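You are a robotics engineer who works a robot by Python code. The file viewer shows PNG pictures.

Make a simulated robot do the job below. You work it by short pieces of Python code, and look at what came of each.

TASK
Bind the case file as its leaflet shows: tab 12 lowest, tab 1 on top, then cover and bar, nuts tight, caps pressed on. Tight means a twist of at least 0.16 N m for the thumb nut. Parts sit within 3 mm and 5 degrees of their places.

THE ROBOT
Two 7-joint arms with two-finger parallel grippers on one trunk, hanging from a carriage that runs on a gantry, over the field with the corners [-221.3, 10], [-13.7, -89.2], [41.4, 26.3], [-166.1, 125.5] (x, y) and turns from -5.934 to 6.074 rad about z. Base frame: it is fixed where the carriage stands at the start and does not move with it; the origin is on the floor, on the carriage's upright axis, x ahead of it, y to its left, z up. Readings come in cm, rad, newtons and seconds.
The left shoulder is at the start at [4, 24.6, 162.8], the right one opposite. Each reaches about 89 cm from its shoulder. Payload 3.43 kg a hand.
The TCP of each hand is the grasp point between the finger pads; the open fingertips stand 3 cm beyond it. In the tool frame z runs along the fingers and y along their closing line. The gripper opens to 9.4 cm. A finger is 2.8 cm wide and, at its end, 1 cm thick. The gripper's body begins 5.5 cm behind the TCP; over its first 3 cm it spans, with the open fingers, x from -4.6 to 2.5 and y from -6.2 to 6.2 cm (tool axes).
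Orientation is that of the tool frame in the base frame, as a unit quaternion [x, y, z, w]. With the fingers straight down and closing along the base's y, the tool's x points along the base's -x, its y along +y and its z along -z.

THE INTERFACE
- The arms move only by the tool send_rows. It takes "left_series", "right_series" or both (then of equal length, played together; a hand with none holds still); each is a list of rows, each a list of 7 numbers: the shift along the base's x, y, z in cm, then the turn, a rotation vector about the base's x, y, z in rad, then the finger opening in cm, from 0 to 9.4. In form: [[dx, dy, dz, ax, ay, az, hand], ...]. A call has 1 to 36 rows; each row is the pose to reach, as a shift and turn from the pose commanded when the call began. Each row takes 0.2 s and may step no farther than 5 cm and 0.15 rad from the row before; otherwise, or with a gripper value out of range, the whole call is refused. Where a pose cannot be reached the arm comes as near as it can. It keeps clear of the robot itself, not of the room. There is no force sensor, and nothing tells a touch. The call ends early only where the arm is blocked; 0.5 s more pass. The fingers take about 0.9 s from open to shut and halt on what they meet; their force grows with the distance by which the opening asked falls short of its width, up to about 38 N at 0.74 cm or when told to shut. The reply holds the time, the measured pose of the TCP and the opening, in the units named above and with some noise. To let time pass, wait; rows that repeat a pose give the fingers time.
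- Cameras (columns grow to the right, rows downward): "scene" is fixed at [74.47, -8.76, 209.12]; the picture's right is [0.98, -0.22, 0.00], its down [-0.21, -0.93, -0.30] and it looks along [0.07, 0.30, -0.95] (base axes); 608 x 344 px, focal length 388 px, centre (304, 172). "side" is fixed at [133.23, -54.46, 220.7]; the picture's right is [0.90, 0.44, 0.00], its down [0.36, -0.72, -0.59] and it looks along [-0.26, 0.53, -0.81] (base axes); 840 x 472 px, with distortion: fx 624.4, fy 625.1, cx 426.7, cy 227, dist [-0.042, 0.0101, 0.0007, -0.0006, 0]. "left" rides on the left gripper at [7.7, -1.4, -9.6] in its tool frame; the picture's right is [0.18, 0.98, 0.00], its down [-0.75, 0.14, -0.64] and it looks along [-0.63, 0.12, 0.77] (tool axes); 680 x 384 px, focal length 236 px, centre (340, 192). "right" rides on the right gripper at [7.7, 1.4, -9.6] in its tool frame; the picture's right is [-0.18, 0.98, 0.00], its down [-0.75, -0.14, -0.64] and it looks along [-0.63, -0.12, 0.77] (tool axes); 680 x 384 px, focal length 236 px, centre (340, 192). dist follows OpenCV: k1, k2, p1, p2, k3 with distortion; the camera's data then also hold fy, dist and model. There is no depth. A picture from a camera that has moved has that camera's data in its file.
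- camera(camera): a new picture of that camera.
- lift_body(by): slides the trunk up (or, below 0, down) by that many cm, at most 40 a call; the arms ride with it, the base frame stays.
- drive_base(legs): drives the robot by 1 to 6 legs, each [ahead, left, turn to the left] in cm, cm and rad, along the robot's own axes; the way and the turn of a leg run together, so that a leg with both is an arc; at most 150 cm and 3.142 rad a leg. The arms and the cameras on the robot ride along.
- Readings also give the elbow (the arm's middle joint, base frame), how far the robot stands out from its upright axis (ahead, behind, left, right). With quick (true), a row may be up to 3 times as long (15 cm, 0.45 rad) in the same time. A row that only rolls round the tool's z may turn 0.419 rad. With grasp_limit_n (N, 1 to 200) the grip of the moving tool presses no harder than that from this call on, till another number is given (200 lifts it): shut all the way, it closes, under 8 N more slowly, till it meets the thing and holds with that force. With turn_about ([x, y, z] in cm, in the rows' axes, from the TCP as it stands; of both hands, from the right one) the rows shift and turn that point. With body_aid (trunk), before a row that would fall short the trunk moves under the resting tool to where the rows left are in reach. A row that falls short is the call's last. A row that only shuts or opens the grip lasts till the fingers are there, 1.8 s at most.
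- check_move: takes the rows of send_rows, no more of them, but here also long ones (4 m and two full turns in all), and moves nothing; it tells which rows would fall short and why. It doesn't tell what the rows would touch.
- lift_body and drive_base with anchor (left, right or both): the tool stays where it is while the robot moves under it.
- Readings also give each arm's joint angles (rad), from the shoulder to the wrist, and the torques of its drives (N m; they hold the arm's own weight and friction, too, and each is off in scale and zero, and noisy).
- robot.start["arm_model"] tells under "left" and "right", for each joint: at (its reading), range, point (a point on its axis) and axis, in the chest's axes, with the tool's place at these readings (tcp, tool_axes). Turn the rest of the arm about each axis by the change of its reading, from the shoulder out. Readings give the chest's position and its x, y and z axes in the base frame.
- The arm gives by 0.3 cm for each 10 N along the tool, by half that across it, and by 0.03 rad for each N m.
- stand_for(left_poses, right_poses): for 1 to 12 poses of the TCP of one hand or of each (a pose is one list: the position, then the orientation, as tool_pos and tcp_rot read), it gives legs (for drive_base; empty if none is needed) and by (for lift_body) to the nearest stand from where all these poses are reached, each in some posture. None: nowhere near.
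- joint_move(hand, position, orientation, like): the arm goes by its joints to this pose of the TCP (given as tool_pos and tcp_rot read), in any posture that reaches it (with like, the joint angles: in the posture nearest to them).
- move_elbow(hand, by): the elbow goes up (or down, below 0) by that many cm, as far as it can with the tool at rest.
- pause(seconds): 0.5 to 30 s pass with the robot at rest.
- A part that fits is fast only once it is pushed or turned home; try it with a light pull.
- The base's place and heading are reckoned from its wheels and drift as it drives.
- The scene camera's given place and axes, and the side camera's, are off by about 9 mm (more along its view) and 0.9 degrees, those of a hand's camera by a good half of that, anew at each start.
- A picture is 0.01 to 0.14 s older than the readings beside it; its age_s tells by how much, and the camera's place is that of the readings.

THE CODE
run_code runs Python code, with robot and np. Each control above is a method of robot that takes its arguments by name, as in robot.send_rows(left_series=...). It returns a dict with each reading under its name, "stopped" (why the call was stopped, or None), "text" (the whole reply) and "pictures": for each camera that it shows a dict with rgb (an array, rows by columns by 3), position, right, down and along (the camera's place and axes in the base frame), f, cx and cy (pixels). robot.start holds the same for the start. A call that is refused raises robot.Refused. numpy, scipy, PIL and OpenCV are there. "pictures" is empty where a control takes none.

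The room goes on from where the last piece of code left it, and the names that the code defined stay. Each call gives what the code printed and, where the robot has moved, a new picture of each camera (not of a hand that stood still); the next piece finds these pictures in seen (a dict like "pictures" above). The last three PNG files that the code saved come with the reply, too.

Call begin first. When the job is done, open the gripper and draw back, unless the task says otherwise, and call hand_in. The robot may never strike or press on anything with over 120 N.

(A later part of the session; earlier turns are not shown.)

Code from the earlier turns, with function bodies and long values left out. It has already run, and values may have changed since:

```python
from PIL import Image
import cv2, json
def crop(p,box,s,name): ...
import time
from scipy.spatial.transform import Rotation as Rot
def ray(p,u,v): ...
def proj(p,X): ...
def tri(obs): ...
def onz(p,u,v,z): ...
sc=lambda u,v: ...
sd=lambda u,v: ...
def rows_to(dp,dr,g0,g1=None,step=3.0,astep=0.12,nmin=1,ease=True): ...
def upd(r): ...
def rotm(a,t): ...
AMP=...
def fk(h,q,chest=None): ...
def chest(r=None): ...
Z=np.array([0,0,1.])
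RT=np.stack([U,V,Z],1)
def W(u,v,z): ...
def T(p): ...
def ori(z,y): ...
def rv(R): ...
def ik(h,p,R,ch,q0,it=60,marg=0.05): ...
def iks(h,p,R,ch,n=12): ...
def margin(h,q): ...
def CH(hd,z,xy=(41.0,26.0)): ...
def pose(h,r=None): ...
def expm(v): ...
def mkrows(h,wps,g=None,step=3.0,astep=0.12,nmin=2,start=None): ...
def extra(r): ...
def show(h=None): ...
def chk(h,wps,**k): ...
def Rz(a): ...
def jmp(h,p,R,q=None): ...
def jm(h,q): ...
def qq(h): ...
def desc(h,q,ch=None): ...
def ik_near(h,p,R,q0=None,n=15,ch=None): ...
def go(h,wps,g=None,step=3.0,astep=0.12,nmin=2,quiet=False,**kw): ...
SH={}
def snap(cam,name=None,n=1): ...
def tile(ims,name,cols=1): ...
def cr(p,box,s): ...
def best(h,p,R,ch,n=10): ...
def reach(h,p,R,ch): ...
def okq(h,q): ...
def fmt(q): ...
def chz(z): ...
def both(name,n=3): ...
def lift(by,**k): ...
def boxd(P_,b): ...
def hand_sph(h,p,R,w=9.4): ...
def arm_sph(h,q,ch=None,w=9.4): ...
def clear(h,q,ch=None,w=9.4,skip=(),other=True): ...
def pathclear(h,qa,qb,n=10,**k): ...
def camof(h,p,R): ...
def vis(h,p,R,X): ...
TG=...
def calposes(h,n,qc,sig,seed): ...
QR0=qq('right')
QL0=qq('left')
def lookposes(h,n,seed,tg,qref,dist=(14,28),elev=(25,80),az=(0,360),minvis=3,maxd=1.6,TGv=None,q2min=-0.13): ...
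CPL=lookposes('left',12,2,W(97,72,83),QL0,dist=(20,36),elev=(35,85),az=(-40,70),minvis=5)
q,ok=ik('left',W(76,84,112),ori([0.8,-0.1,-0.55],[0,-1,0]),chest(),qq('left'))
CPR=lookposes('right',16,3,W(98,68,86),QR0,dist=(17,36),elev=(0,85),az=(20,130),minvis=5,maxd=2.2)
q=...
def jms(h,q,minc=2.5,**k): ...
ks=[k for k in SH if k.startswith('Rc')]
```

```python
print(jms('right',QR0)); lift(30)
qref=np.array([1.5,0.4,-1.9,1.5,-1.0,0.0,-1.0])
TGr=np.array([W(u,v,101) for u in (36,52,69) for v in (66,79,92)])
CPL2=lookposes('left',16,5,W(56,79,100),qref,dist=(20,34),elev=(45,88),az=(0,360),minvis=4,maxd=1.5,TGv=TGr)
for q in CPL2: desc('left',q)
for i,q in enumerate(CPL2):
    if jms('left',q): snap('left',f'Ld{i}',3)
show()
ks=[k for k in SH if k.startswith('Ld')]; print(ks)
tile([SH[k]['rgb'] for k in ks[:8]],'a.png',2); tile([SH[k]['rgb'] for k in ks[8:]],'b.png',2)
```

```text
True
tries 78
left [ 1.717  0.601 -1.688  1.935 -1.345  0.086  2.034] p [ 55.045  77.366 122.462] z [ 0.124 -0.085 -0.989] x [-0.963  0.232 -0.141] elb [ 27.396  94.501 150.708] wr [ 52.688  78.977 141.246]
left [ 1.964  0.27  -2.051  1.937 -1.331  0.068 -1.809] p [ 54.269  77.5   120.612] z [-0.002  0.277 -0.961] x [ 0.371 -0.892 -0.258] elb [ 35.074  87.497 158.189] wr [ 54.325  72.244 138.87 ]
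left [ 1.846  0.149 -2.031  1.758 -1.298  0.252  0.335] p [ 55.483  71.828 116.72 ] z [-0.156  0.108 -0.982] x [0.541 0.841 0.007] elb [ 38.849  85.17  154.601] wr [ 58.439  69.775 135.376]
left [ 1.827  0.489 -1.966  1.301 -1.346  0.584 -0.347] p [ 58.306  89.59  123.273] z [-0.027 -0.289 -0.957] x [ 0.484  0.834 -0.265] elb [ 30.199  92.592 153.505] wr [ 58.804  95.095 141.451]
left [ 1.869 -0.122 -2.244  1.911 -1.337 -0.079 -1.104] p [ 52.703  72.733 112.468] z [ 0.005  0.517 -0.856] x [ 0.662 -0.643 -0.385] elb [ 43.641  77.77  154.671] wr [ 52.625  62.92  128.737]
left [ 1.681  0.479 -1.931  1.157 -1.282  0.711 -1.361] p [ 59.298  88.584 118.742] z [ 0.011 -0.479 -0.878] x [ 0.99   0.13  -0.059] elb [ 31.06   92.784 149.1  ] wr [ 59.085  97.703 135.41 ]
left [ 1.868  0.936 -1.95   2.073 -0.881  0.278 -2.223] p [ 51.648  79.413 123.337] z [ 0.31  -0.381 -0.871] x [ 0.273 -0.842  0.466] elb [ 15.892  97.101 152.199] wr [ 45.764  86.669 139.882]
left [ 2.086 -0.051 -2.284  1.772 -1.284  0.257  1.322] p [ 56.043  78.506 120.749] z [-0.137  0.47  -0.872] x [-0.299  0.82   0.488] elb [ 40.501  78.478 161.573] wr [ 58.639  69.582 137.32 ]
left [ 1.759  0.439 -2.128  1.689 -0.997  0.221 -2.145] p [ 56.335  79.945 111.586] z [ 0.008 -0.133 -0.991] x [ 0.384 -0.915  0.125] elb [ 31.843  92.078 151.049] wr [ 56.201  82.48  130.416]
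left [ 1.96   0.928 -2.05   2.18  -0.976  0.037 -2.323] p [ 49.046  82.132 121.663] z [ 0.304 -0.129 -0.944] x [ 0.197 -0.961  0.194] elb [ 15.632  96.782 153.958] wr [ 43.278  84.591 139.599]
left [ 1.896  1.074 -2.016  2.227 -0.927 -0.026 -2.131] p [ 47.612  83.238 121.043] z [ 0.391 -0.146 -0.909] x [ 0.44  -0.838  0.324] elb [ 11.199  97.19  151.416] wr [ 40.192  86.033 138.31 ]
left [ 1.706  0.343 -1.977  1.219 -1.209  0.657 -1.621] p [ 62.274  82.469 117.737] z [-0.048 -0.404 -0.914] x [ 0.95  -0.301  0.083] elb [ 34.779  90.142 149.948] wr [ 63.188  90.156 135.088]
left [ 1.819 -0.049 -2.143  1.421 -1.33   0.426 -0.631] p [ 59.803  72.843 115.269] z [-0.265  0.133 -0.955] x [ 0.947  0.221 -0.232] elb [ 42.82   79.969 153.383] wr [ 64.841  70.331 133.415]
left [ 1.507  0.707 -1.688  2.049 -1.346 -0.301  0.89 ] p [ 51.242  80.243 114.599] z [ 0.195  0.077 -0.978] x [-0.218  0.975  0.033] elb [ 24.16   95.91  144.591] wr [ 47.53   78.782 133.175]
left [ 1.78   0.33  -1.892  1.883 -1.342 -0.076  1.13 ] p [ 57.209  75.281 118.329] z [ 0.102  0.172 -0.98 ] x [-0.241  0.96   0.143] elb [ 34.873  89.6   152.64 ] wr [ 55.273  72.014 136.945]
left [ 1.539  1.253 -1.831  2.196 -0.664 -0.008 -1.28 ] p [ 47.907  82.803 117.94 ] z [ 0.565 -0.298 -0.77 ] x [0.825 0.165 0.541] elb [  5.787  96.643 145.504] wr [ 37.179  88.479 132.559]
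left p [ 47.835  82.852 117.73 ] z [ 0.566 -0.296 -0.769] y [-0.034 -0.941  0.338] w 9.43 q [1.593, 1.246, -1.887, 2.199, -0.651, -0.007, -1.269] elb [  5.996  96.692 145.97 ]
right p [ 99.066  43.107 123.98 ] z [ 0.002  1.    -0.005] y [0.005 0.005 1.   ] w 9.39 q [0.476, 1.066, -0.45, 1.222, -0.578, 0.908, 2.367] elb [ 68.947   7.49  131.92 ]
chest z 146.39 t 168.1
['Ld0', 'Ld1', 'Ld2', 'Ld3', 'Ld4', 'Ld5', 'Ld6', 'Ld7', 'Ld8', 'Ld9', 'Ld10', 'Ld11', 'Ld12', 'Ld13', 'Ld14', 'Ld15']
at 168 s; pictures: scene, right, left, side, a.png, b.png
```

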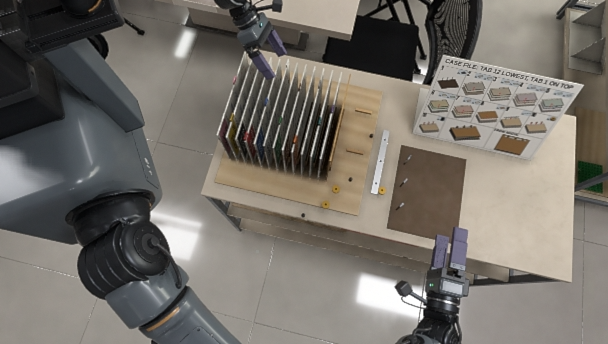

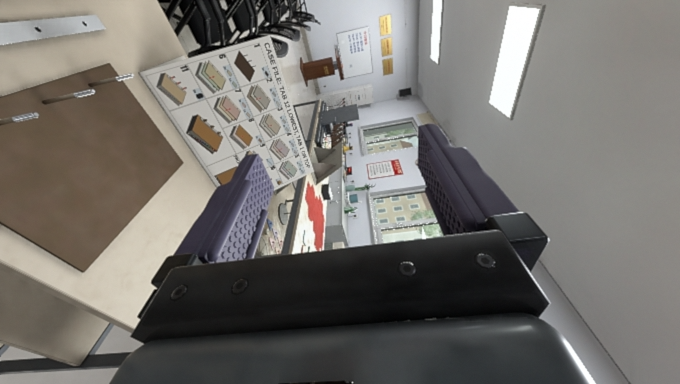

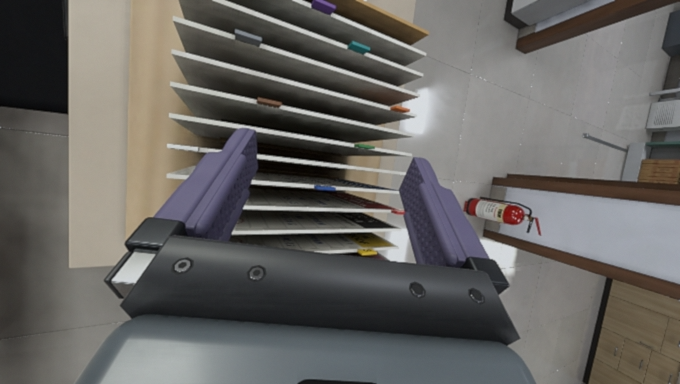

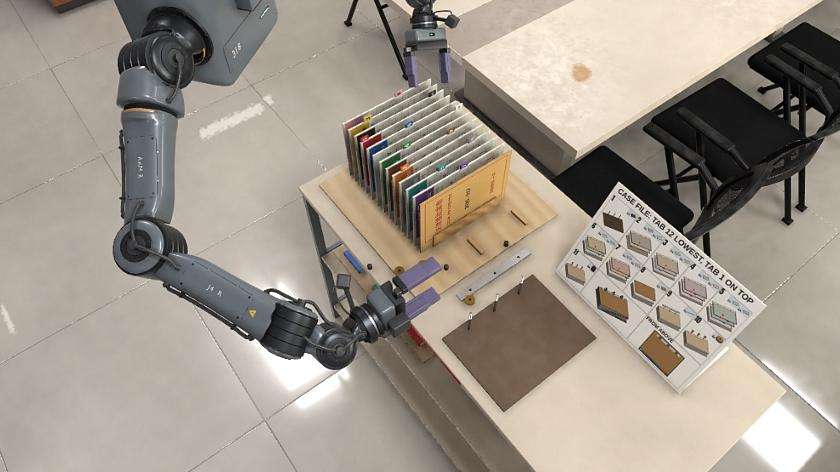

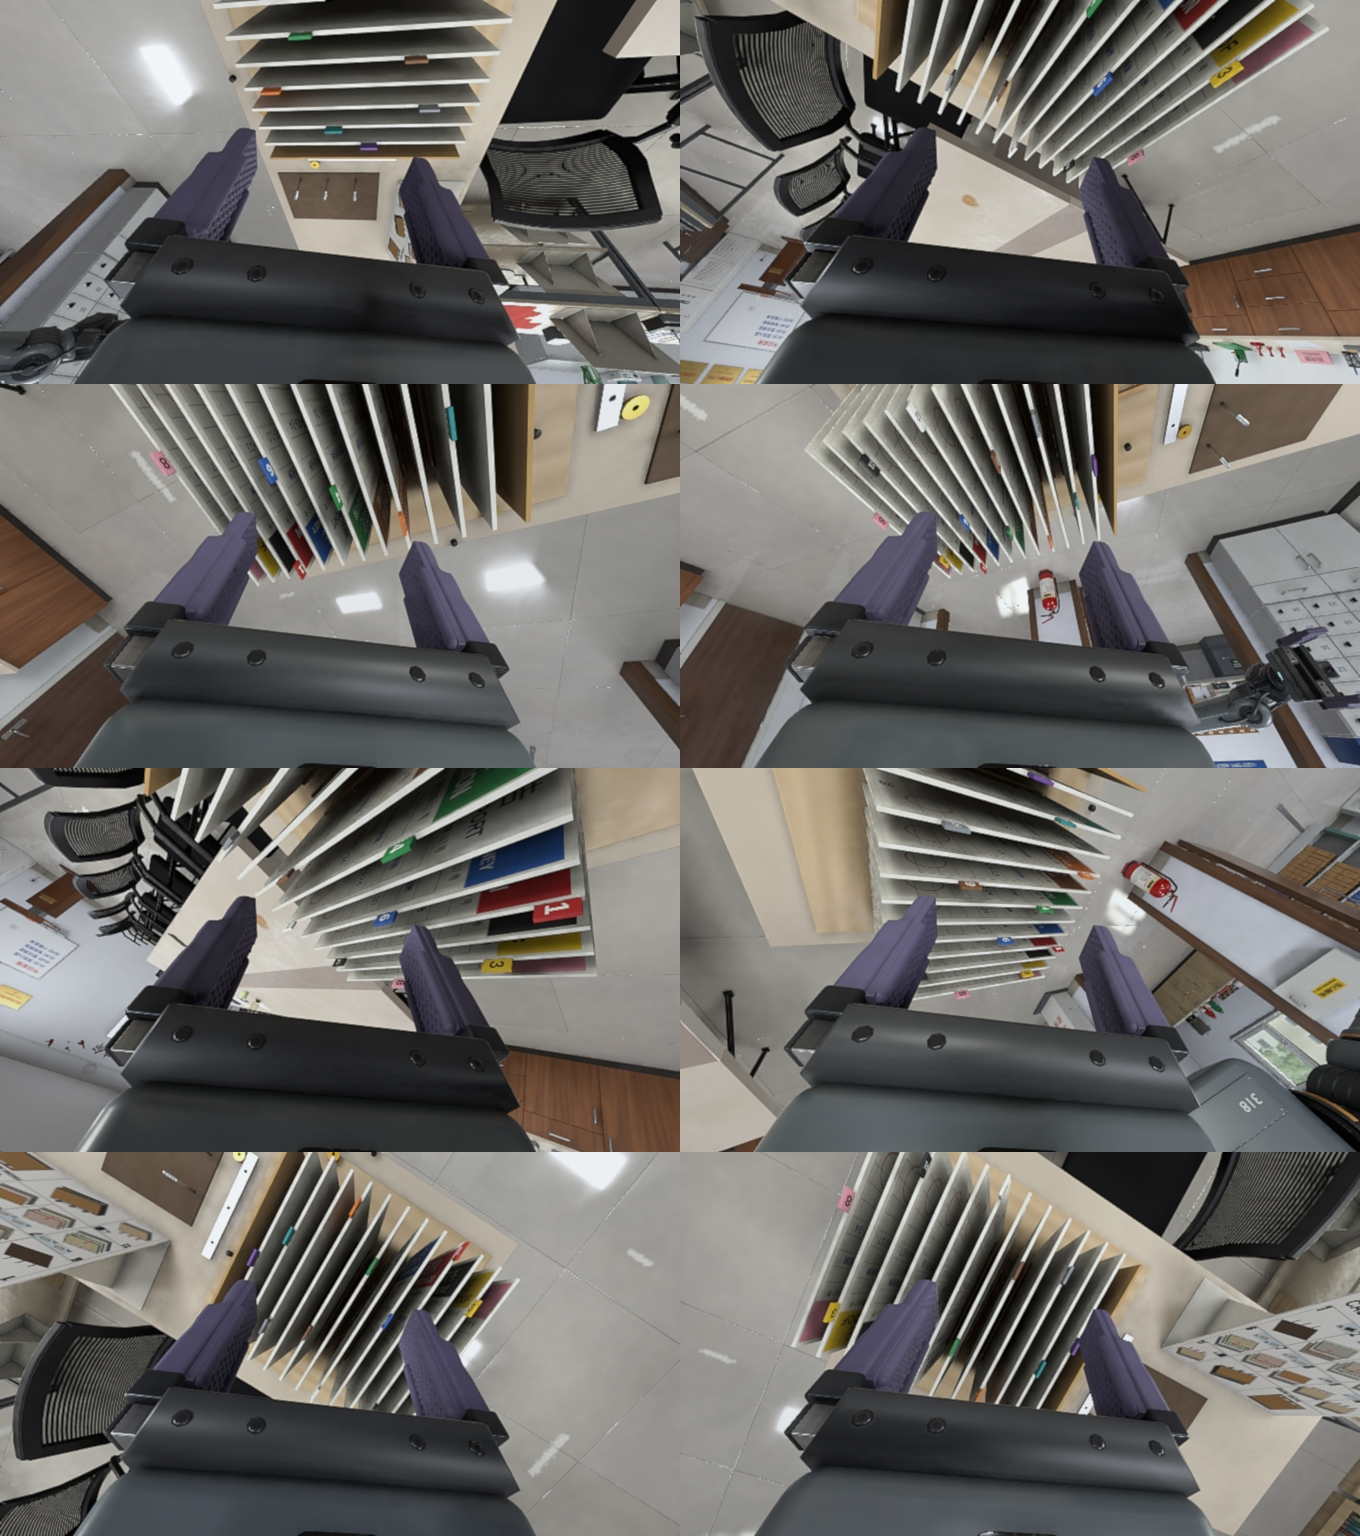

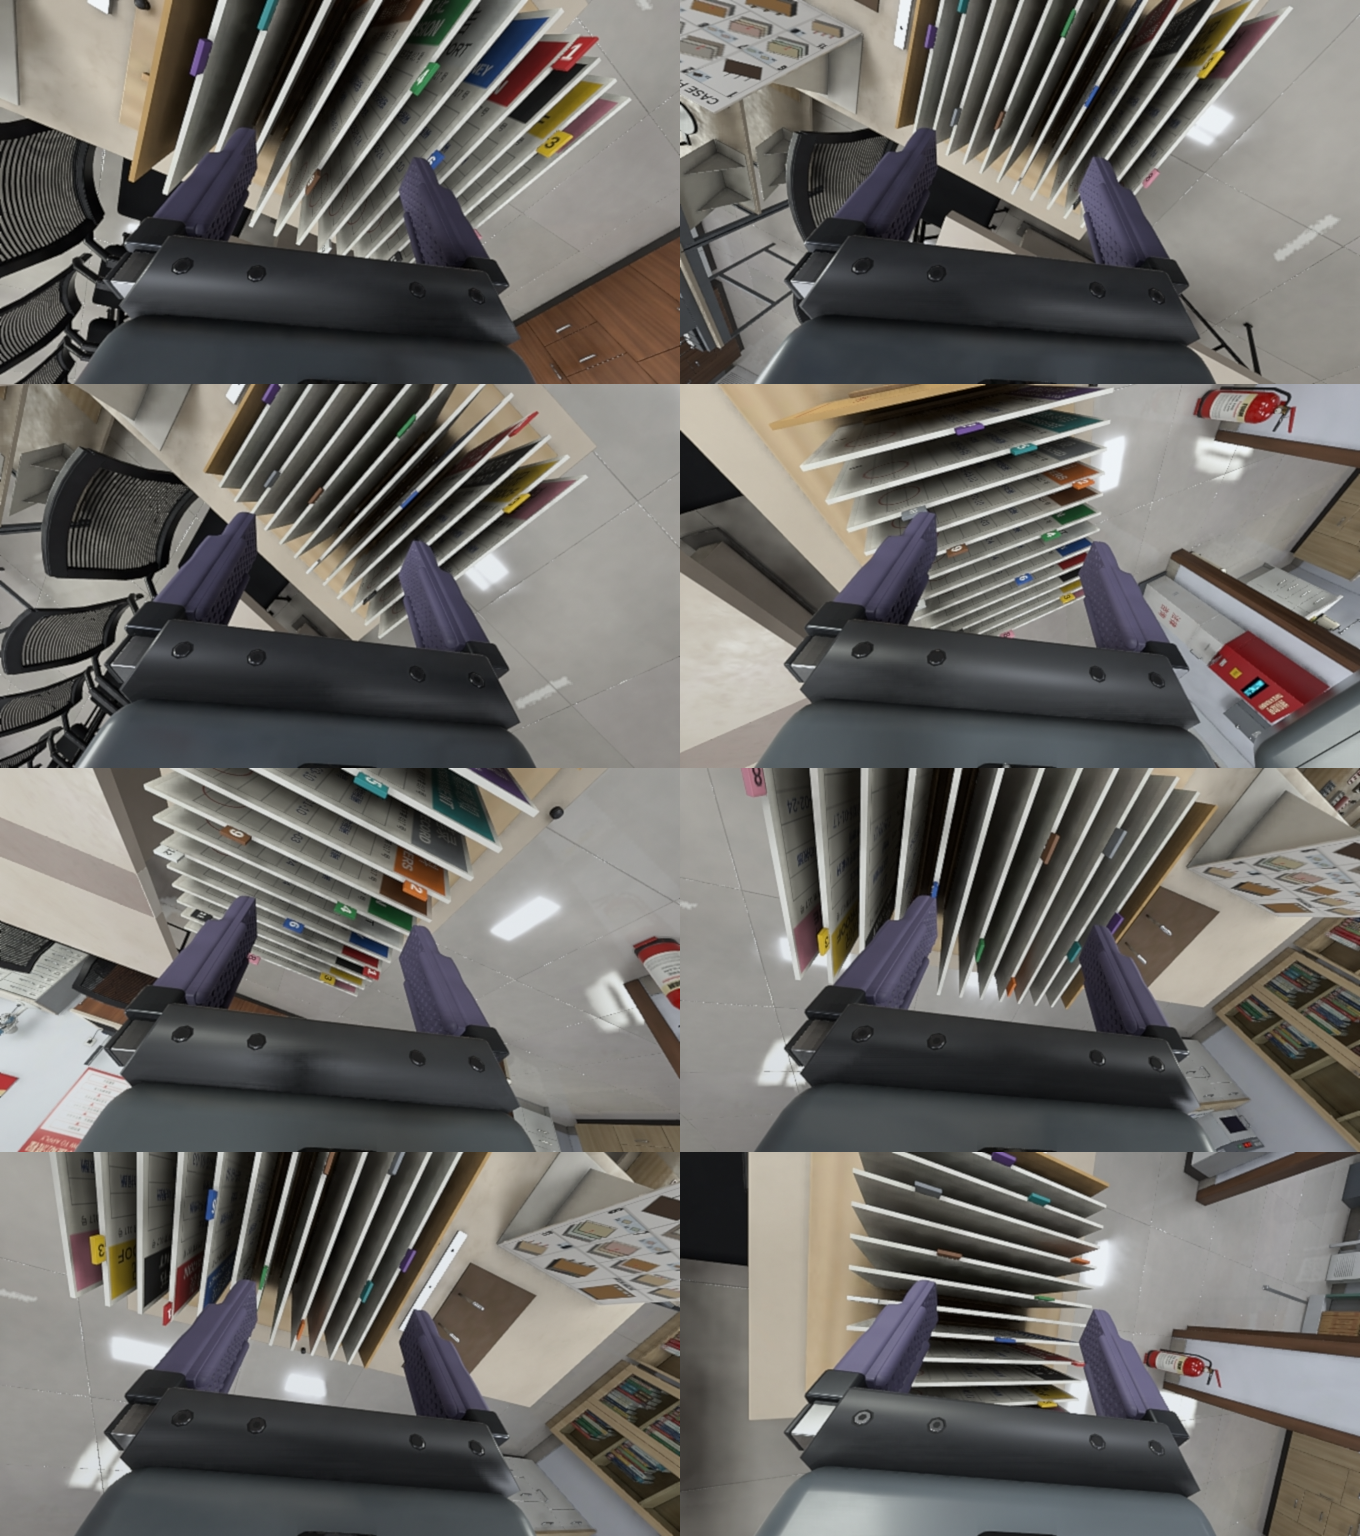

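```python
import pickle
pickle.dump(SH,open('SH.pkl','wb'))
MASK={}
for cam,poly in {'left':[(60,384),(125,315),(103,283),(122,232),(150,215),(200,150),(240,123),(260,128),(262,180),(240,240),(408,258),(396,190),(412,153),(432,157),(465,200),(495,255),(510,280),(523,340),(540,384)],
 'right':[(105,384),(128,335),(150,268),(172,250),(215,180),(245,150),(263,150),(278,185),(262,252),(436,232),(414,170),(415,122),(440,120),(470,145),(520,208),(552,232),(553,305),(595,384)]}.items():
    m=np.full((384,680),255,np.uint8); cv2.fillPoly(m,[np.array(poly,np.int32)],0); MASK[cam]=cv2.erode(m,np.ones((9,9),np.uint8))
keys=[k for k in SH if k[0] in 'LR']
sift=cv2.SIFT_create(nfeatures=3000,contrastThreshold=0.02)
FE={}
for k in keys:
    p=SH[k]; g=cv2.cvtColor(p['rgb'],cv2.COLOR_RGB2GRAY); g=cv2.resize(g,None,fx=2,fy=2,interpolation=cv2.INTER_CUBIC)
    kp,de=sift.detectAndCompute(g,cv2.resize(MASK[p['cam']],None,fx=2,fy=2,interpolation=cv2.INTER_NEAREST))
    xy=np.array([a.pt for a in kp]); sz=np.array([a.size for a in kp])
    xy=(xy-0.25+0.5)/2   # continuous pixel coords (pixel centre = +0.5)
    de=np.sqrt(de/de.sum(1,keepdims=True)); s=sz<24
    FE[k]=(xy[s],de[s].astype(np.float32))
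def CR(p): 
    return Rot.from_matrix(np.stack([p['right'],p['down'],p['along']],1)).as_matrix()
def rays(p,xy):
    d=np.c_[(xy[:,0]-p['cx'])/p['f'],(xy[:,1]-p['cy'])/p['f'],np.ones(len(xy))]@CR(p).T
    return d/np.linalg.norm(d,axis=1,keepdims=True)
MT=[]
t0=time.time()
for i,a in enumerate(keys):
    for b in keys[i+1:]:
        S=FE[a][1]@FE[b][1].T
        j=S.argmax(1); s1=S[np.arange(len(j)),j]; S2=S.copy(); S2[np.arange(len(j)),j]=-1; s2=S2.max(1)
        d1=np.sqrt(np.maximum(2-2*s1,0)); d2=np.sqrt(np.maximum(2-2*s2,0))
        ok=(d1<0.75*d2)&(S.argmax(0)[j]==np.arange(len(j)))
        ia=np.where(ok)[0]; ib=j[ok]
        if len(ia)<5: continue
        ra=rays(SH[a],FE[a][0][ia]); rb=rays(SH[b],FE[b][0][ib]); t=SH[b]['position']-SH[a]['position']
        n=np.cross(t,ra); n/=np.linalg.norm(n,axis=1,keepdims=True)+1e-9
        e=np.abs((n*rb).sum(1)); ok=e<0.05
        if ok.sum()>=5: MT.append((a,b,ia[ok],ib[ok]))
print(len(MT),sum(len(m[2]) for m in MT),time.time()-t0)
```

```text
490 29486 50.04339909553528
at 168 s; pictures: none, as the robot has not moved
```

```python
import scipy.sparse as sp, scipy.sparse.linalg as spl
par={}
def find(x):
    while par.setdefault(x,x)!=x: par[x]=par[par[x]]; x=par[x]
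    return x
K0=np.array([[236.5,0,340],[0,236.5,192],[0,0,1]])
for a,b,ia,ib in MT:
    if len(ia)<10: continue
    E,m=cv2.findEssentialMat(FE[a][0][ia],FE[b][0][ib],K0,cv2.RANSAC,0.999,0.8)
    if m is None or m.sum()<9: continue
    for x,y in zip(ia[m.ravel()>0],ib[m.ravel()>0]): par[find((a,int(x)))]=find((b,int(y)))
TR={}
for x in list(par): TR.setdefault(find(x),[]).append(x)
tracks=[]
for t in TR.values():
    vs=[k for k,_ in t]
    if len(set(vs))<len(vs) or len(vs)<3: continue
    X,e=tri([(SH[k],*FE[k][0][i]) for k,i in t])
    ds=np.array([(X-SH[k]['position'])@SH[k]['along'] for k,_ in t])
    if ds.min()<8 or ds.max()>900 or (np.array(e)/ds).max()>0.06: continue
    tracks.append((X,[(k,FE[k][0][i]) for k,i in t]))
print(len(tracks),sum(len(t[1]) for t in tracks))
def skew(v):
    o=np.zeros(v.shape[:-1]+(3,3)); o[...,0,1]=-v[...,2];o[...,0,2]=v[...,1];o[...,1,0]=v[...,2];o[...,1,2]=-v[...,0];o[...,2,0]=-v[...,1];o[...,2,1]=v[...,0];return o
def BA(tracks,keys,sp_=0.07,sr=0.002,its=14,freeK=False):
    ki={k:i for i,k in enumerate(keys)}; nv=len(keys); cams=['left','right']
    ov=np.array([ki[k] for X,o in tracks for k,_ in o]); op=np.array([j for j,(X,o) in enumerate(tracks) for _ in o]); uv=np.array([u for X,o in tracks for _,u in o])
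    X=np.array([t[0] for t in tracks]); cv_=np.array([cams.index(SH[k]['cam']) for k in keys])
    R0=np.array([CR(SH[k]) for k in keys]); C0=np.array([SH[k]['position'] for k in keys])
    he=np.zeros((2,9)); dv=np.zeros((nv,6)); no=len(ov); NC=18+6*nv
    for it in range(its):
        Rc=np.array([R0[i]@expm(he[cv_[i],3:6]+dv[i,3:]) for i in range(nv)]); Cc=C0+np.einsum('nij,nj->ni',R0,he[cv_,:3]+dv[:,:3])
        Y=np.einsum('nji,nj->ni',Rc[ov],X[op]-Cc[ov]); f=236.5+he[cv_[ov],6]
        xy=Y[:,:2]/Y[:,2:]; res=xy*f[:,None]+[340,192]+he[cv_[ov],7:9]-uv
        e=np.linalg.norm(res,axis=1); c=max(0.4,6*0.6**it); w=1/(1+(e/c)**2)/0.3**2; sw=np.sqrt(w)
        Jp=np.zeros((no,2,3)); Jp[:,0,0]=Jp[:,1,1]=f/Y[:,2]; Jp[:,:,2]=-xy*(f/Y[:,2])[:,None]
        JX=Jp@Rc[ov].transpose(0,2,1); Jc=np.concatenate([-Jp,Jp@skew(Y)],2)
        Jk=np.zeros((no,2,3)); Jk[:,:,0]=xy; Jk[:,0,1]=1; Jk[:,1,2]=1
        vals=np.concatenate([Jc,Jk,Jc,JX],2)*sw[:,None,None]
        cols=np.concatenate([cv_[ov][:,None]*9+np.arange(9),18+ov[:,None]*6+np.arange(6),NC+op[:,None]*3+np.arange(3)],1)
        J=sp.csr_matrix((vals.ravel(),(np.repeat(np.arange(2*no),18),np.repeat(cols,2,axis=0).ravel())),shape=(2*no,NC+3*len(X)))
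        sk=2. if freeK else 1e-3
        pw=np.r_[np.tile(1/np.array([.6]*3+[.012]*3+[sk]*3)**2,2),np.tile(1/np.array([sp_]*3+[sr]*3)**2,nv)]
        H=(J.T@J).tocsr(); g=J.T@(res*sw[:,None]).ravel(); g[:NC]+=pw*np.r_[he.ravel(),dv.ravel()]
        A=H[:NC,:NC].toarray()+np.diag(pw); B=H[:NC,NC:]
        D=np.zeros((len(X),3,3)); np.add.at(D,op,np.einsum('nki,nkj->nij',JX,JX)*w[:,None,None]); D+=np.eye(3)*1e-4
        Di=sp.block_diag(list(np.linalg.inv(D)),format='csr'); BD=B@Di
        S=A-(BD@B.T).toarray(); dc=-np.linalg.solve(S,g[:NC]-BD@g[NC:]); dX=-Di@(g[NC:]+B.T@dc)
        he+=dc[:18].reshape(2,9); dv+=dc[18:].reshape(nv,6); X+=dX.reshape(-1,3)
    print('median err',np.median(e),'inl',(e<1).mean()); sd_=np.sqrt(np.diag(np.linalg.inv(S)))[:18].reshape(2,9)
    print('he',he*[1,1,1,1e3,1e3,1e3,1,1,1]); print('sd',sd_*[1,1,1,1e3,1e3,1e3,1,1,1]); print('dv rms',dv.std(0)*[1,1,1,1e3,1e3,1e3])
    return he,dv,X,np.bincount(ov,weights=e<1,minlength=nv)
t0=time.time()
he,dv,Xs,cnt=BA(tracks,keys); print(dict(zip(keys,cnt.astype(int).tolist()))); print(time.time()-t0)
he2,dv2,Xs2,cnt=BA(tracks,keys,freeK=True)
```

```text
2197 10431
median err 0.15574061011449594 inl 0.9478477614802032
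he [[ 0.475 -0.296 -0.273 -1.608 -4.266 -3.686 -0.    -0.     0.   ]
 [ 0.098 -0.074 -0.041  4.84  -3.606  0.781  0.    -0.     0.   ]]
sd [[0.021 0.026 0.041 0.551 0.544 0.68  0.001 0.001 0.001]
 [0.021 0.023 0.036 0.537 0.556 0.64  0.001 0.001 0.001]]
dv rms [0.057 0.045 0.047 1.035 0.963 0.84 ]
{'Lh0': 186, 'Rh0': 483, 'Lh1': 233, 'Rh1': 517, 'Lh2': 193, 'Rh2': 624, 'Lh3': 207, 'Rh3': 571, 'Lh4': 138, 'Rh4': 444, 'Lc0': 159, 'Lc1': 184, 'Lc2': 128, 'Lc3': 91, 'Lc4': 81, 'Rc0': 388, 'Rc2': 379, 'Rc13': 364, 'Rc15': 384, 'Rc12': 187, 'Rc1': 240, 'Rc3': 430, 'Rc4': 418, 'Rc5': 477, 'Rc8': 382, 'Rc7': 450, 'Rc9': 374, 'Rc10': 490, 'Ld0': 12, 'Ld1': 35, 'Ld2': 11, 'Ld3': 24, 'Ld4': 28, 'Ld5': 27, 'Ld6': 86, 'Ld7': 69, 'Ld8': 15, 'Ld9': 116, 'Ld10': 33, 'Ld11': 25, 'Ld12': 13, 'Ld13': 56, 'Ld14': 85, 'Ld15': 50}
1.8580055236816406
median err 0.15621132255360745 inl 0.9475601572236603
he [[ 0.466 -0.291 -0.27  -1.996 -4.521 -3.59  -0.061 -0.141  0.139]
 [ 0.097 -0.068 -0.063  4.265 -3.722  0.732  0.141 -0.037  0.168]]
sd [[0.024 0.028 0.046 0.739 0.584 0.684 0.169 0.136 0.183]
 [0.021 0.023 0.038 0.651 0.598 0.65  0.093 0.068 0.106]]
dv rms [0.057 0.045 0.047 1.025 0.991 0.862]
at 168 s; pictures: none, as the robot has not moved
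```

```python
HE={'left':he[0,:6].copy(),'right':he[1,:6].copy()}
def fix(p,d=None,cam=None):
    cam=cam or p['cam']; x=HE[cam]+(0 if d is None else d); R0=CR(p); R=R0@expm(x[3:])
    o=dict(p); o.update(position=p['position']+R0@x[:3],right=R[:,0],down=R[:,1],along=R[:,2],f=236.5,cam=cam); return o
FX={k:fix(SH[k],dv[i]) for i,k in enumerate(keys)}
from PIL import ImageDraw
def patch(p,X,hw=20,s=8,marks=(),label=None,col=(255,0,0)):
    c=proj(p,X); x0=int(round(c[0]))-hw; y0=int(round(c[1]))-hw
    im=cr(p,(x0,y0,x0+2*hw,y0+2*hw),s); d=ImageDraw.Draw(im)
    for M in marks:
        M=np.atleast_2d(M); uv=(np.atleast_2d(proj(p,M))-[x0,y0])*s
        if len(M)==1: d.ellipse([uv[0,0]-2,uv[0,1]-2,uv[0,0]+2,uv[0,1]+2],fill=col)
        else: d.line([tuple(a) for a in uv],fill=col,width=1)
    d.text((3,3),f'{label or ""} {x0},{y0}',fill=(0,255,255)); return im
tips=[tri([(FX['Lh4'],418.5,116),(FX['Rc12'],335,128.5),(FX['Rc1'],271,52)])[0],tri([(FX['Lh4'],337.5,102),(FX['Rc12'],404,102),(FX['Rc1'],361,63)])[0],tri([(FX['Lh4'],246.5,87),(FX['Rc12'],451,82),(FX['Rc1'],429,69)])[0]]
print([T(t) for t in tips])
def circ(c,r,n=Z,N=24):
    a=np.cross(n,[1,0.1,0.2]);a/=np.linalg.norm(a);b=np.cross(n,a);t=np.linspace(0,2*np.pi,N+1)[:,None]
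    return c+r*(np.cos(t)*a+np.sin(t)*b)
ims=[]
for t in tips:
    for k in ['Lh4','Lc0','Rc12','Rc1','Rc7','Rh4']:
        ims.append(patch(FX[k],t-[0,0,.6],16,8,[t,np.array([t,t-[0,0,8]])],k))
tile(ims,'a.png',6)
```

```text
[array([94.915, 59.96 , 88.777]), array([94.859, 68.217, 88.808]), array([94.723, 76.537, 88.655])]
at 168 s; pictures: a.png
```

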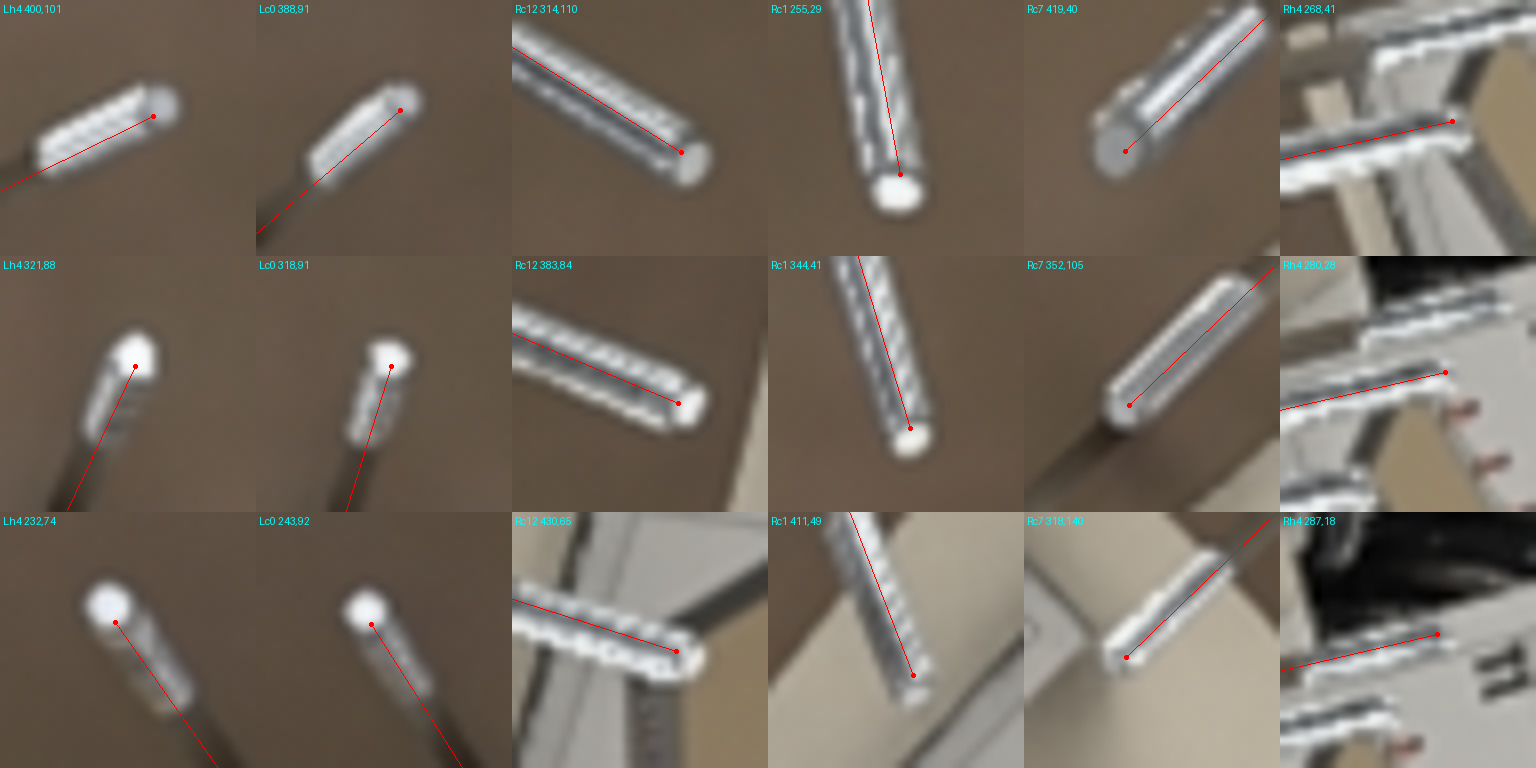

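```python
def pk(k,x0,y0,x,y,s=8,cell=256): return (FX[k],x0+(x%cell)/s,y0+(y%cell)/s)
obs=[[pk('Lh4',400,101,161,105),pk('Lc0',388,91,404,101),pk('Rc12',314,110,693,163),pk('Rc1',255,29,898,192),pk('Rc7',419,40,1117,152)],
[pk('Lh4',321,88,135,356),pk('Lc0',318,91,391,359),pk('Rc12',383,84,690,406),pk('Rc1',344,41,911,440),pk('Rc7',352,105,1124,411)],
[pk('Lh4',232,74,108,606),pk('Lc0',243,92,365,611),pk('Rc12',430,65,691,658),pk('Rc1',411,49,916,692),pk('Rc7',318,140,1120,660)]]
TIPS=[]
for o in obs:
    X,e=tri(o); TIPS.append(X); print(T(X),e)
TIPS=np.array(TIPS); print(np.linalg.norm(np.diff(TIPS,axis=0),axis=1))
for n,o in {'nl':[(FX['Lh4'],435,150),(FX['Rc12'],194.5,87),(FX['Rc8'],525,21)],'fl':[(FX['Lh4'],202.5,119),(FX['Rc12'],427,39),(FX['Lc4'],363,150)],'fr':[(FX['Rc8'],264.5,110),(FX['Lc4'],250,111),(FX['Rc5'],230,114)],
 'foot0':[(FX['Lh4'],391,128),(FX['Rc12'],280,95)],'nutA':[(FX['Lh4'],347.5,168.5),(FX['Rc13'],458,42),(FX['Rc12'],326,14)]}.items():
    X,e=tri(o); print(n,T(X),e)
print('table edge',T(onz(FX['Lh4'],463,100,79.8)),T(onz(FX['Lh4'],476,10,79.8)))
# sheet top edges: scan brightness over (u,z) hypotheses
LD=[k for k in keys if k.startswith('Ld')]
def samp(p,X,ch=None):
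    uv=np.atleast_2d(proj(p,X)); z=(X-p['position'])@p['along']
    g=p['rgb'].astype(np.float32); g=g.min(2) if ch is None else g[...,ch]
    from scipy.ndimage import map_coordinates as mc
    val=mc(g,[uv[:,1]-.5,uv[:,0]-.5],order=1,cval=np.nan); m=mc(MASK[p['cam']].astype(np.float32),[uv[:,1]-.5,uv[:,0]-.5],order=0,cval=0)
    val[(m<128)|(z<1)]=np.nan; return val
us=np.arange(32,74,0.05); vs=np.arange(62,98,0.1)
UU,VV=np.meshgrid(us,vs)
ims=[]
import warnings; warnings.filterwarnings('ignore')
for z in (100.4,100.8,101.2,101.6):
    X=np.c_[UU.ravel(),VV.ravel(),np.full(UU.size,z)]@RT.T
    m=np.nanmedian([samp(FX[k],X) for k in LD],0).reshape(UU.shape); print(z,np.nanmean(np.abs(np.diff(m[100:260],axis=1))**2))
    ims.append(np.repeat(np.nan_to_num(m)[::-1,:,None],3,2).astype(np.uint8))
tile(ims,'a.png',2)
```

```text
[94.988 59.954 88.931] [0.04, 0.03, 0.03, 0.04, 0.03]
[94.893 68.239 88.943] [0.04, 0.02, 0.04, 0.03, 0.04]
[94.799 76.568 88.838] [0.04, 0.04, 0.05, 0.01, 0.08]
[8.285 8.331]
nl [93.048 53.015 80.263] [0.17, 0.19, 0.05]
fl [92.583 83.246 80.259] [0.16, 0.04, 0.17]
fr [115.48   83.244  80.568] [0.07, 0.06, 0.04]
foot0 [95.036 59.908 80.57 ] [0.12, 0.12]
nutA [88.967 65.128 81.135] [0.05, 0.04, 0.08]
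table edge [100.831  49.609  79.8  ] [113.072  49.811  79.8  ]
100.4 42.263485
100.8 57.846447
101.2 69.78474
101.6 80.817444
at 168 s; pictures: a.png
```

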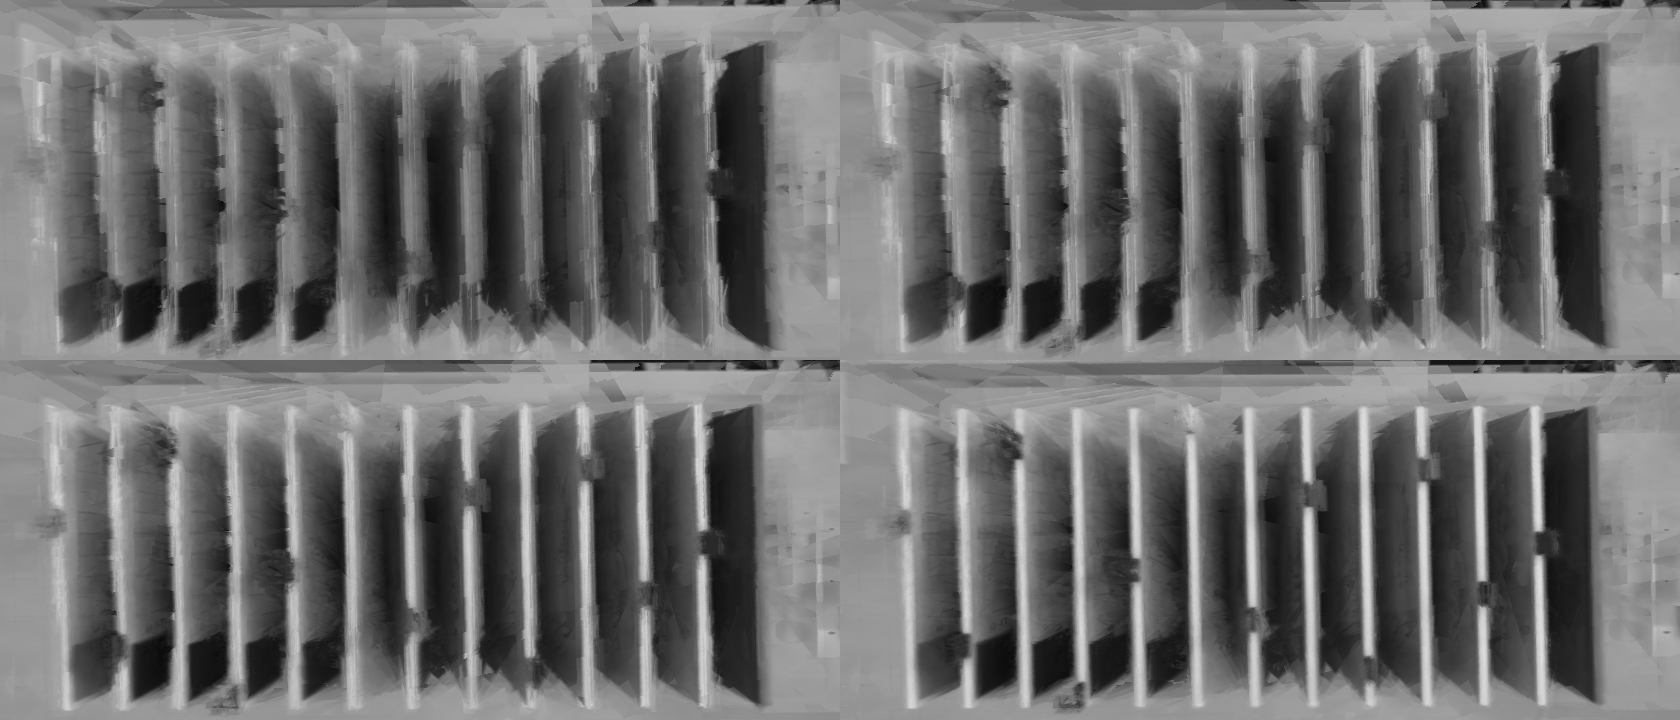

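```python
TH=np.radians(-25.5)
U=np.array([np.cos(TH),np.sin(TH),0]);V=np.array([-np.sin(TH),np.cos(TH),0]);RT=np.stack([U,V,Z],1)
print(T(TIPS))
best_=None
for z in (101.5,101.6,101.7,101.8,101.9,102.0):
    X=np.c_[UU.ravel(),VV.ravel(),np.full(UU.size,z)]@RT.T
    m=np.nanmedian([samp(FX[k],X) for k in LD],0).reshape(UU.shape); s=np.nanmean(np.abs(np.diff(m[100:260],axis=1))**2); print(z,s)
    if best_ is None or s>best_[0]: best_=(s,z,m,X)
s,ZT,m,X=best_
rgb=np.stack([np.nanmedian([samp(FX[k],X,c) for k in LD],0).reshape(UU.shape) for c in range(3)],2)
Image.fromarray(np.nan_to_num(rgb)[::-1].astype(np.uint8)).resize((1680,720)).save('a.png')
from scipy.signal import find_peaks
for rows in (slice(15,90),slice(210,290)):
    pr=np.nanmedian(m[rows],0); pk_,_=find_peaks(pr,height=185,distance=30)
    out=[]
    for i in pk_:
        w=pr[i-10:i+11]; th=(w.max()+np.maximum(w[0],w[-1]))/2; ww=np.maximum(w-th,0); out.append((us[i-10:i+11]@ww/ww.sum(),(w>th).sum()*.05))
    print(np.array(out).T)
```

```text
[[95.714 58.789 88.931]
 [95.72  67.074 88.943]
 [95.727 75.404 88.838]]
101.5 76.739395
101.6 80.0486
101.7 83.260315
101.8 85.79466
101.9 86.61859
102.0 84.05919
[[36.517 39.385 42.208 45.044 47.897 50.718 53.549 56.395 59.222 62.069 64.918 67.754]
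 [ 0.4    0.55   0.55   0.45   0.5    0.4    0.45   0.5    0.45   0.5    0.5    0.45 ]]
[[36.525 39.411 42.227 45.056 47.894 50.736 53.565 56.401 59.232 62.062 64.905 67.734]
 [ 0.45   0.45   0.4    0.45   0.45   0.45   0.45   0.45   0.5    0.45   0.45   0.5  ]]
at 168 s; pictures: a.png
```

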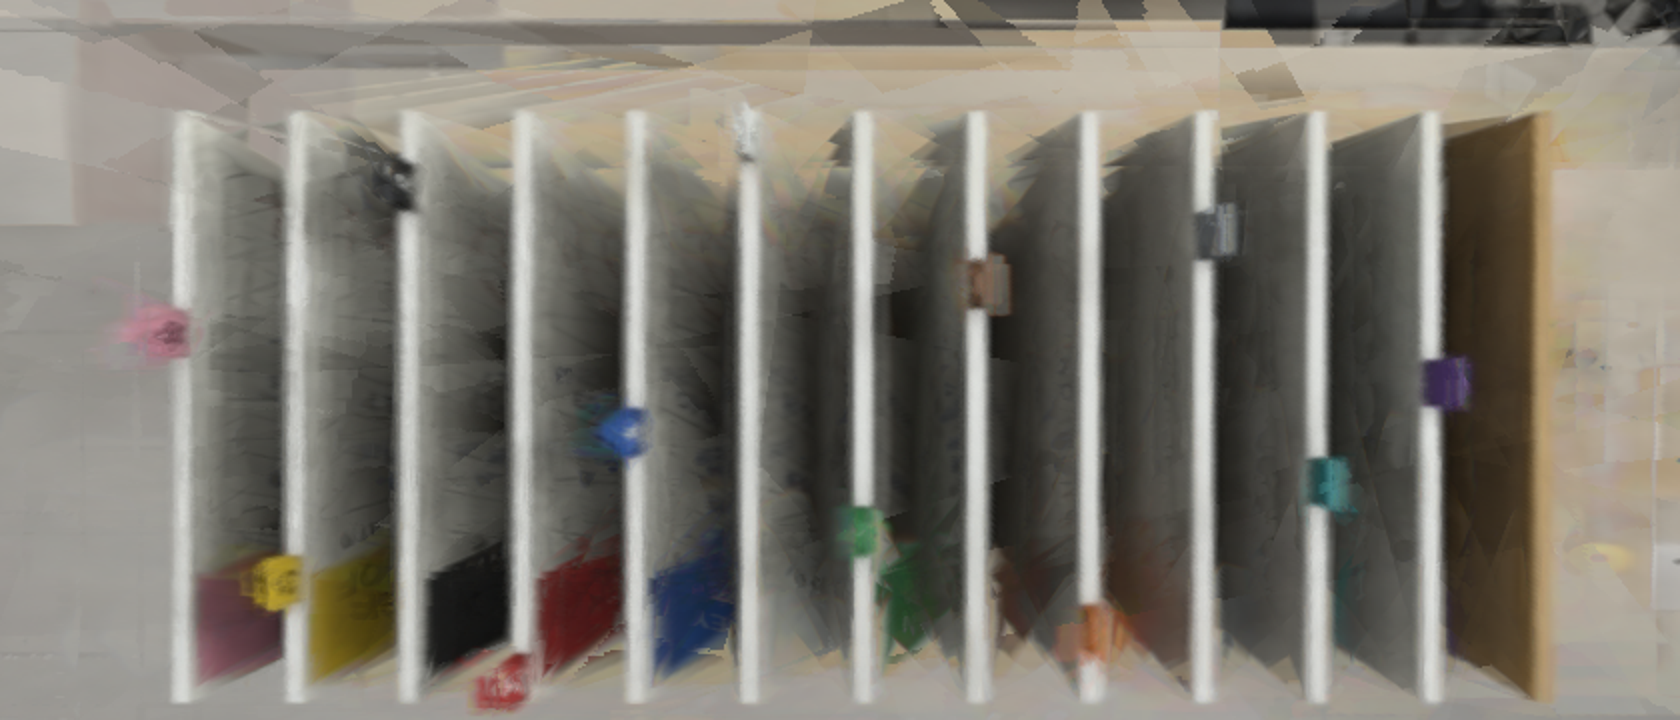

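```python
BOX={'table':([29,48.3,0],[158,113,80.2]),'small':([62,48.5,0],[92,85,82]),'rack':([35,62.5,0],[73,93,103.3]),'posts':([95,58.3,0],[96.4,76,89]),
 'lf1':([96,86,0],[139,103,88]),'lf2':([96,91,0],[139,103,97]),'lf3':([96,96,0],[139,104,107])}
SU=lambda i:36.55+2.836*i
VC=77.65; ZT=101.87
RP=ori([0,0,-1],[1,0,0]); print(T(RP[:,0]))
RH=ori([0,0,-1],[-1,0,0])
def track(h,wps,q,ch):
    out=[]
    for p,R in wps:
        q,ok=ik(h,p,R,ch,q,80); out.append((q,ok))
    return out
for cz in (153,):
  for i in (0,5,12):
    S=[q for q in iks('left',W(SU(i),VC,101.4),RP,chz(cz),20) if q[2]<-1.2 and q[0]<2.3]
    S.sort(key=lambda q:-margin('left',q))
    print(cz,i,len(S))
    if not S: continue
    wps=[(W(SU(i),VC,z),RP) for z in (101.4,113,125)]+[(W(55,75,126),Rz(-a)@RP) for a in (0,90,180)]
    for q,ok in track('left',wps,S[0],chz(cz)): print('  ',ok,q,T(fk('left',q,chz(cz))[2][3]))
RG=ori([0,1,0],[-1,0,0]); print(T(RG[:,0]))
RF=ori([0,1,0],[0,0,1])
S=[q for q in iks('right',W(55,60,111),RG,chz(153),30) if okq('right',q)]; S.sort(key=lambda q:q[2])
for q in S: desc('right',q,chz(153))
```

```text
[0. 1. 0.]
153 0 0
153 5 5
   True [ 1.161  0.523 -1.802  1.592 -1.133 -0.362  0.399] [ 28.7    91.374 140.042]
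   True [ 1.329  0.599 -1.686  1.842 -1.38  -0.259  0.6  ] [ 27.999  93.632 145.546]
   True [ 1.701  0.617 -1.773  2.018 -1.41   0.041  0.764] [ 28.039  94.354 156.187]
   True [ 1.712  0.47  -1.756  1.895 -1.416  0.081  0.79 ] [ 32.399  91.973 156.876]
   True [ 1.807  0.45  -1.877  1.911 -1.31   0.134 -0.756] [ 32.528  91.403 159.539]
   True [ 1.918  0.413 -2.018  1.929 -1.179  0.193 -2.289] [ 32.791  90.306 162.673]
153 12 2
   True [ 1.189 -0.276 -2.104  0.263 -1.087  0.281  0.079] [ 44.859  70.83  139.663]
   True [ 1.314  0.006 -1.523  0.771 -1.416 -0.211  0.113] [ 42.726  80.287 144.551]
   True [ 1.716  0.05  -1.915  1.082 -1.338  0.285  0.411] [ 42.509  82.202 156.873]
   True [ 1.727  0.468 -1.775  1.898 -1.4    0.089  0.794] [ 32.413  91.906 157.287]
   True [ 1.825  0.446 -1.899  1.914 -1.29   0.143 -0.75 ] [ 32.56   91.264 160.028]
   True [ 1.938  0.405 -2.044  1.932 -1.154  0.204 -2.282] [ 32.85   90.056 163.24 ]
[ 0.  0. -1.]
right [ 0.303  0.774 -1.52   1.836  0.571  0.234  0.55 ] p [ 55.  60. 111.] z [ 0.  1. -0.] x [ 0. -0. -1.] elb [ 62.639  10.965 127.842] wr [ 55.008  41.    110.998]
right [ 0.211  0.768 -1.39   1.843  0.48   0.253  0.505] p [ 54.999  59.999 111.001] z [-0.  1. -0.] x [ 0. -0. -1.] elb [ 60.993   9.917 127.197] wr [ 55.007  40.999 111.   ]
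right [ 0.108  0.75  -1.245  1.85   0.374  0.271  0.453] p [ 54.996  59.996 111.005] z [-0.  1. -0.] x [-0. -0. -1.] elb [ 58.986   8.922 126.469] wr [ 55.004  40.996 111.006]
right [ 0.031  0.729 -1.135  1.854  0.29   0.282  0.411] p [ 54.997  59.975 110.993] z [ 0.  1. -0.] x [-0. -0. -1.] elb [ 57.32    8.293 125.909] wr [ 55.002  40.975 110.997]
right [-0.017  0.711 -1.062  1.855  0.231  0.288  0.382] p [ 55.     60.    111.001] z [ 0.  1. -0.] x [ 0. -0. -1.] elb [ 56.156   7.981 125.521] wr [ 55.006  41.    110.998]
right [-0.036  0.703 -1.034  1.856  0.208  0.29   0.371] p [ 55.  60. 111.] z [-0.  1. -0.] x [-0. -0. -1.] elb [ 55.689   7.87  125.373] wr [ 55.006  41.    110.998]
right [-0.042  0.7   -1.025  1.856  0.2    0.291  0.367] p [ 55.     60.    111.001] z [-0.  1. -0.] x [-0. -0. -1.] elb [ 55.533   7.835 125.324] wr [ 55.006  41.    110.998]
right [-0.052  0.695 -1.01   1.857  0.188  0.291  0.361] p [ 55.  60. 111.] z [ 0.  1. -0.] x [-0. -0. -1.] elb [ 55.284   7.783 125.247] wr [ 55.006  41.    110.998]
right [-0.147  0.641 -0.86   1.859  0.056  0.297  0.295] p [ 54.992  59.996 111.014] z [-0.  1.  0.] x [ 0.  0. -1.] elb [ 52.563   7.422 124.444] wr [ 55.002  40.996 111.011]
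right [-0.204  0.597 -0.765  1.859 -0.035  0.298  0.25 ] p [ 55.  60. 111.] z [ 0.  1. -0.] x [ 0. -0. -1.] elb [ 50.683   7.41  123.921] wr [ 55.005  41.    110.997]
right [-0.294  0.501 -0.597  1.856 -0.211  0.29   0.162] p [ 54.999  59.999 111.003] z [ 0.  1. -0.] x [-0. -0. -1.] elb [ 47.02    7.883 123.003] wr [ 55.003  40.998 111.001]
right [-0.349  0.416 -0.477  1.851 -0.35   0.274  0.093] p [ 54.998  59.996 111.002] z [ 0.  1. -0.] x [ 0. -0. -1.] elb [ 44.178   8.734 122.379] wr [ 55.002  40.996 111.001]
right [-0.395  0.311 -0.35   1.841 -0.507  0.248  0.016] p [ 55.  60. 111.] z [ 0.  1. -0.] x [ 0. -0. -1.] elb [ 41.079  10.207 121.796] wr [ 55.003  41.    110.998]
right [-0.439  0.116 -0.145  1.817 -0.775  0.177 -0.112] p [ 55.  60. 111.] z [ 0.  1. -0.] x [ 0. -0. -1.] elb [ 36.222  13.951 121.182] wr [ 55.002  41.    110.998]
right [-0.442  0.091 -0.12   1.814 -0.806  0.166 -0.127] p [ 55.  60. 111.] z [ 0.  1. -0.] x [-0. -0. -1.] elb [ 35.696  14.497 121.147] wr [ 55.002  41.    110.998]
right [-0.446 -0.007 -0.024  1.798 -0.931  0.118 -0.185] p [ 54.999  60.    111.001] z [-0.  1. -0.] x [ 0. -0. -1.] elb [ 33.784  16.834 121.095] wr [ 55.001  41.    111.   ]
right [-0.445 -0.048  0.017  1.791 -0.982  0.096 -0.208] p [ 55.  60. 111.] z [ 0.  1. -0.] x [-0. -0. -1.] elb [ 33.071  17.885 121.117] wr [ 55.002  41.    110.998]
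right [-0.43  -0.191  0.162  1.765 -1.156  0.01  -0.282] p [ 54.991  59.989 110.999] z [ 0.  1. -0.] x [ 0. -0. -1.] elb [ 31.026  21.811 121.398] wr [ 54.992  40.989 110.999]
right [-0.418 -0.245  0.22   1.754 -1.22  -0.027 -0.308] p [ 55.     59.999 111.001] z [ 0.  1. -0.] x [-0. -0. -1.] elb [ 30.46   23.399 121.58 ] wr [ 55.     40.999 111.   ]
at 168 s; pictures: none, as the robot has not moved
```

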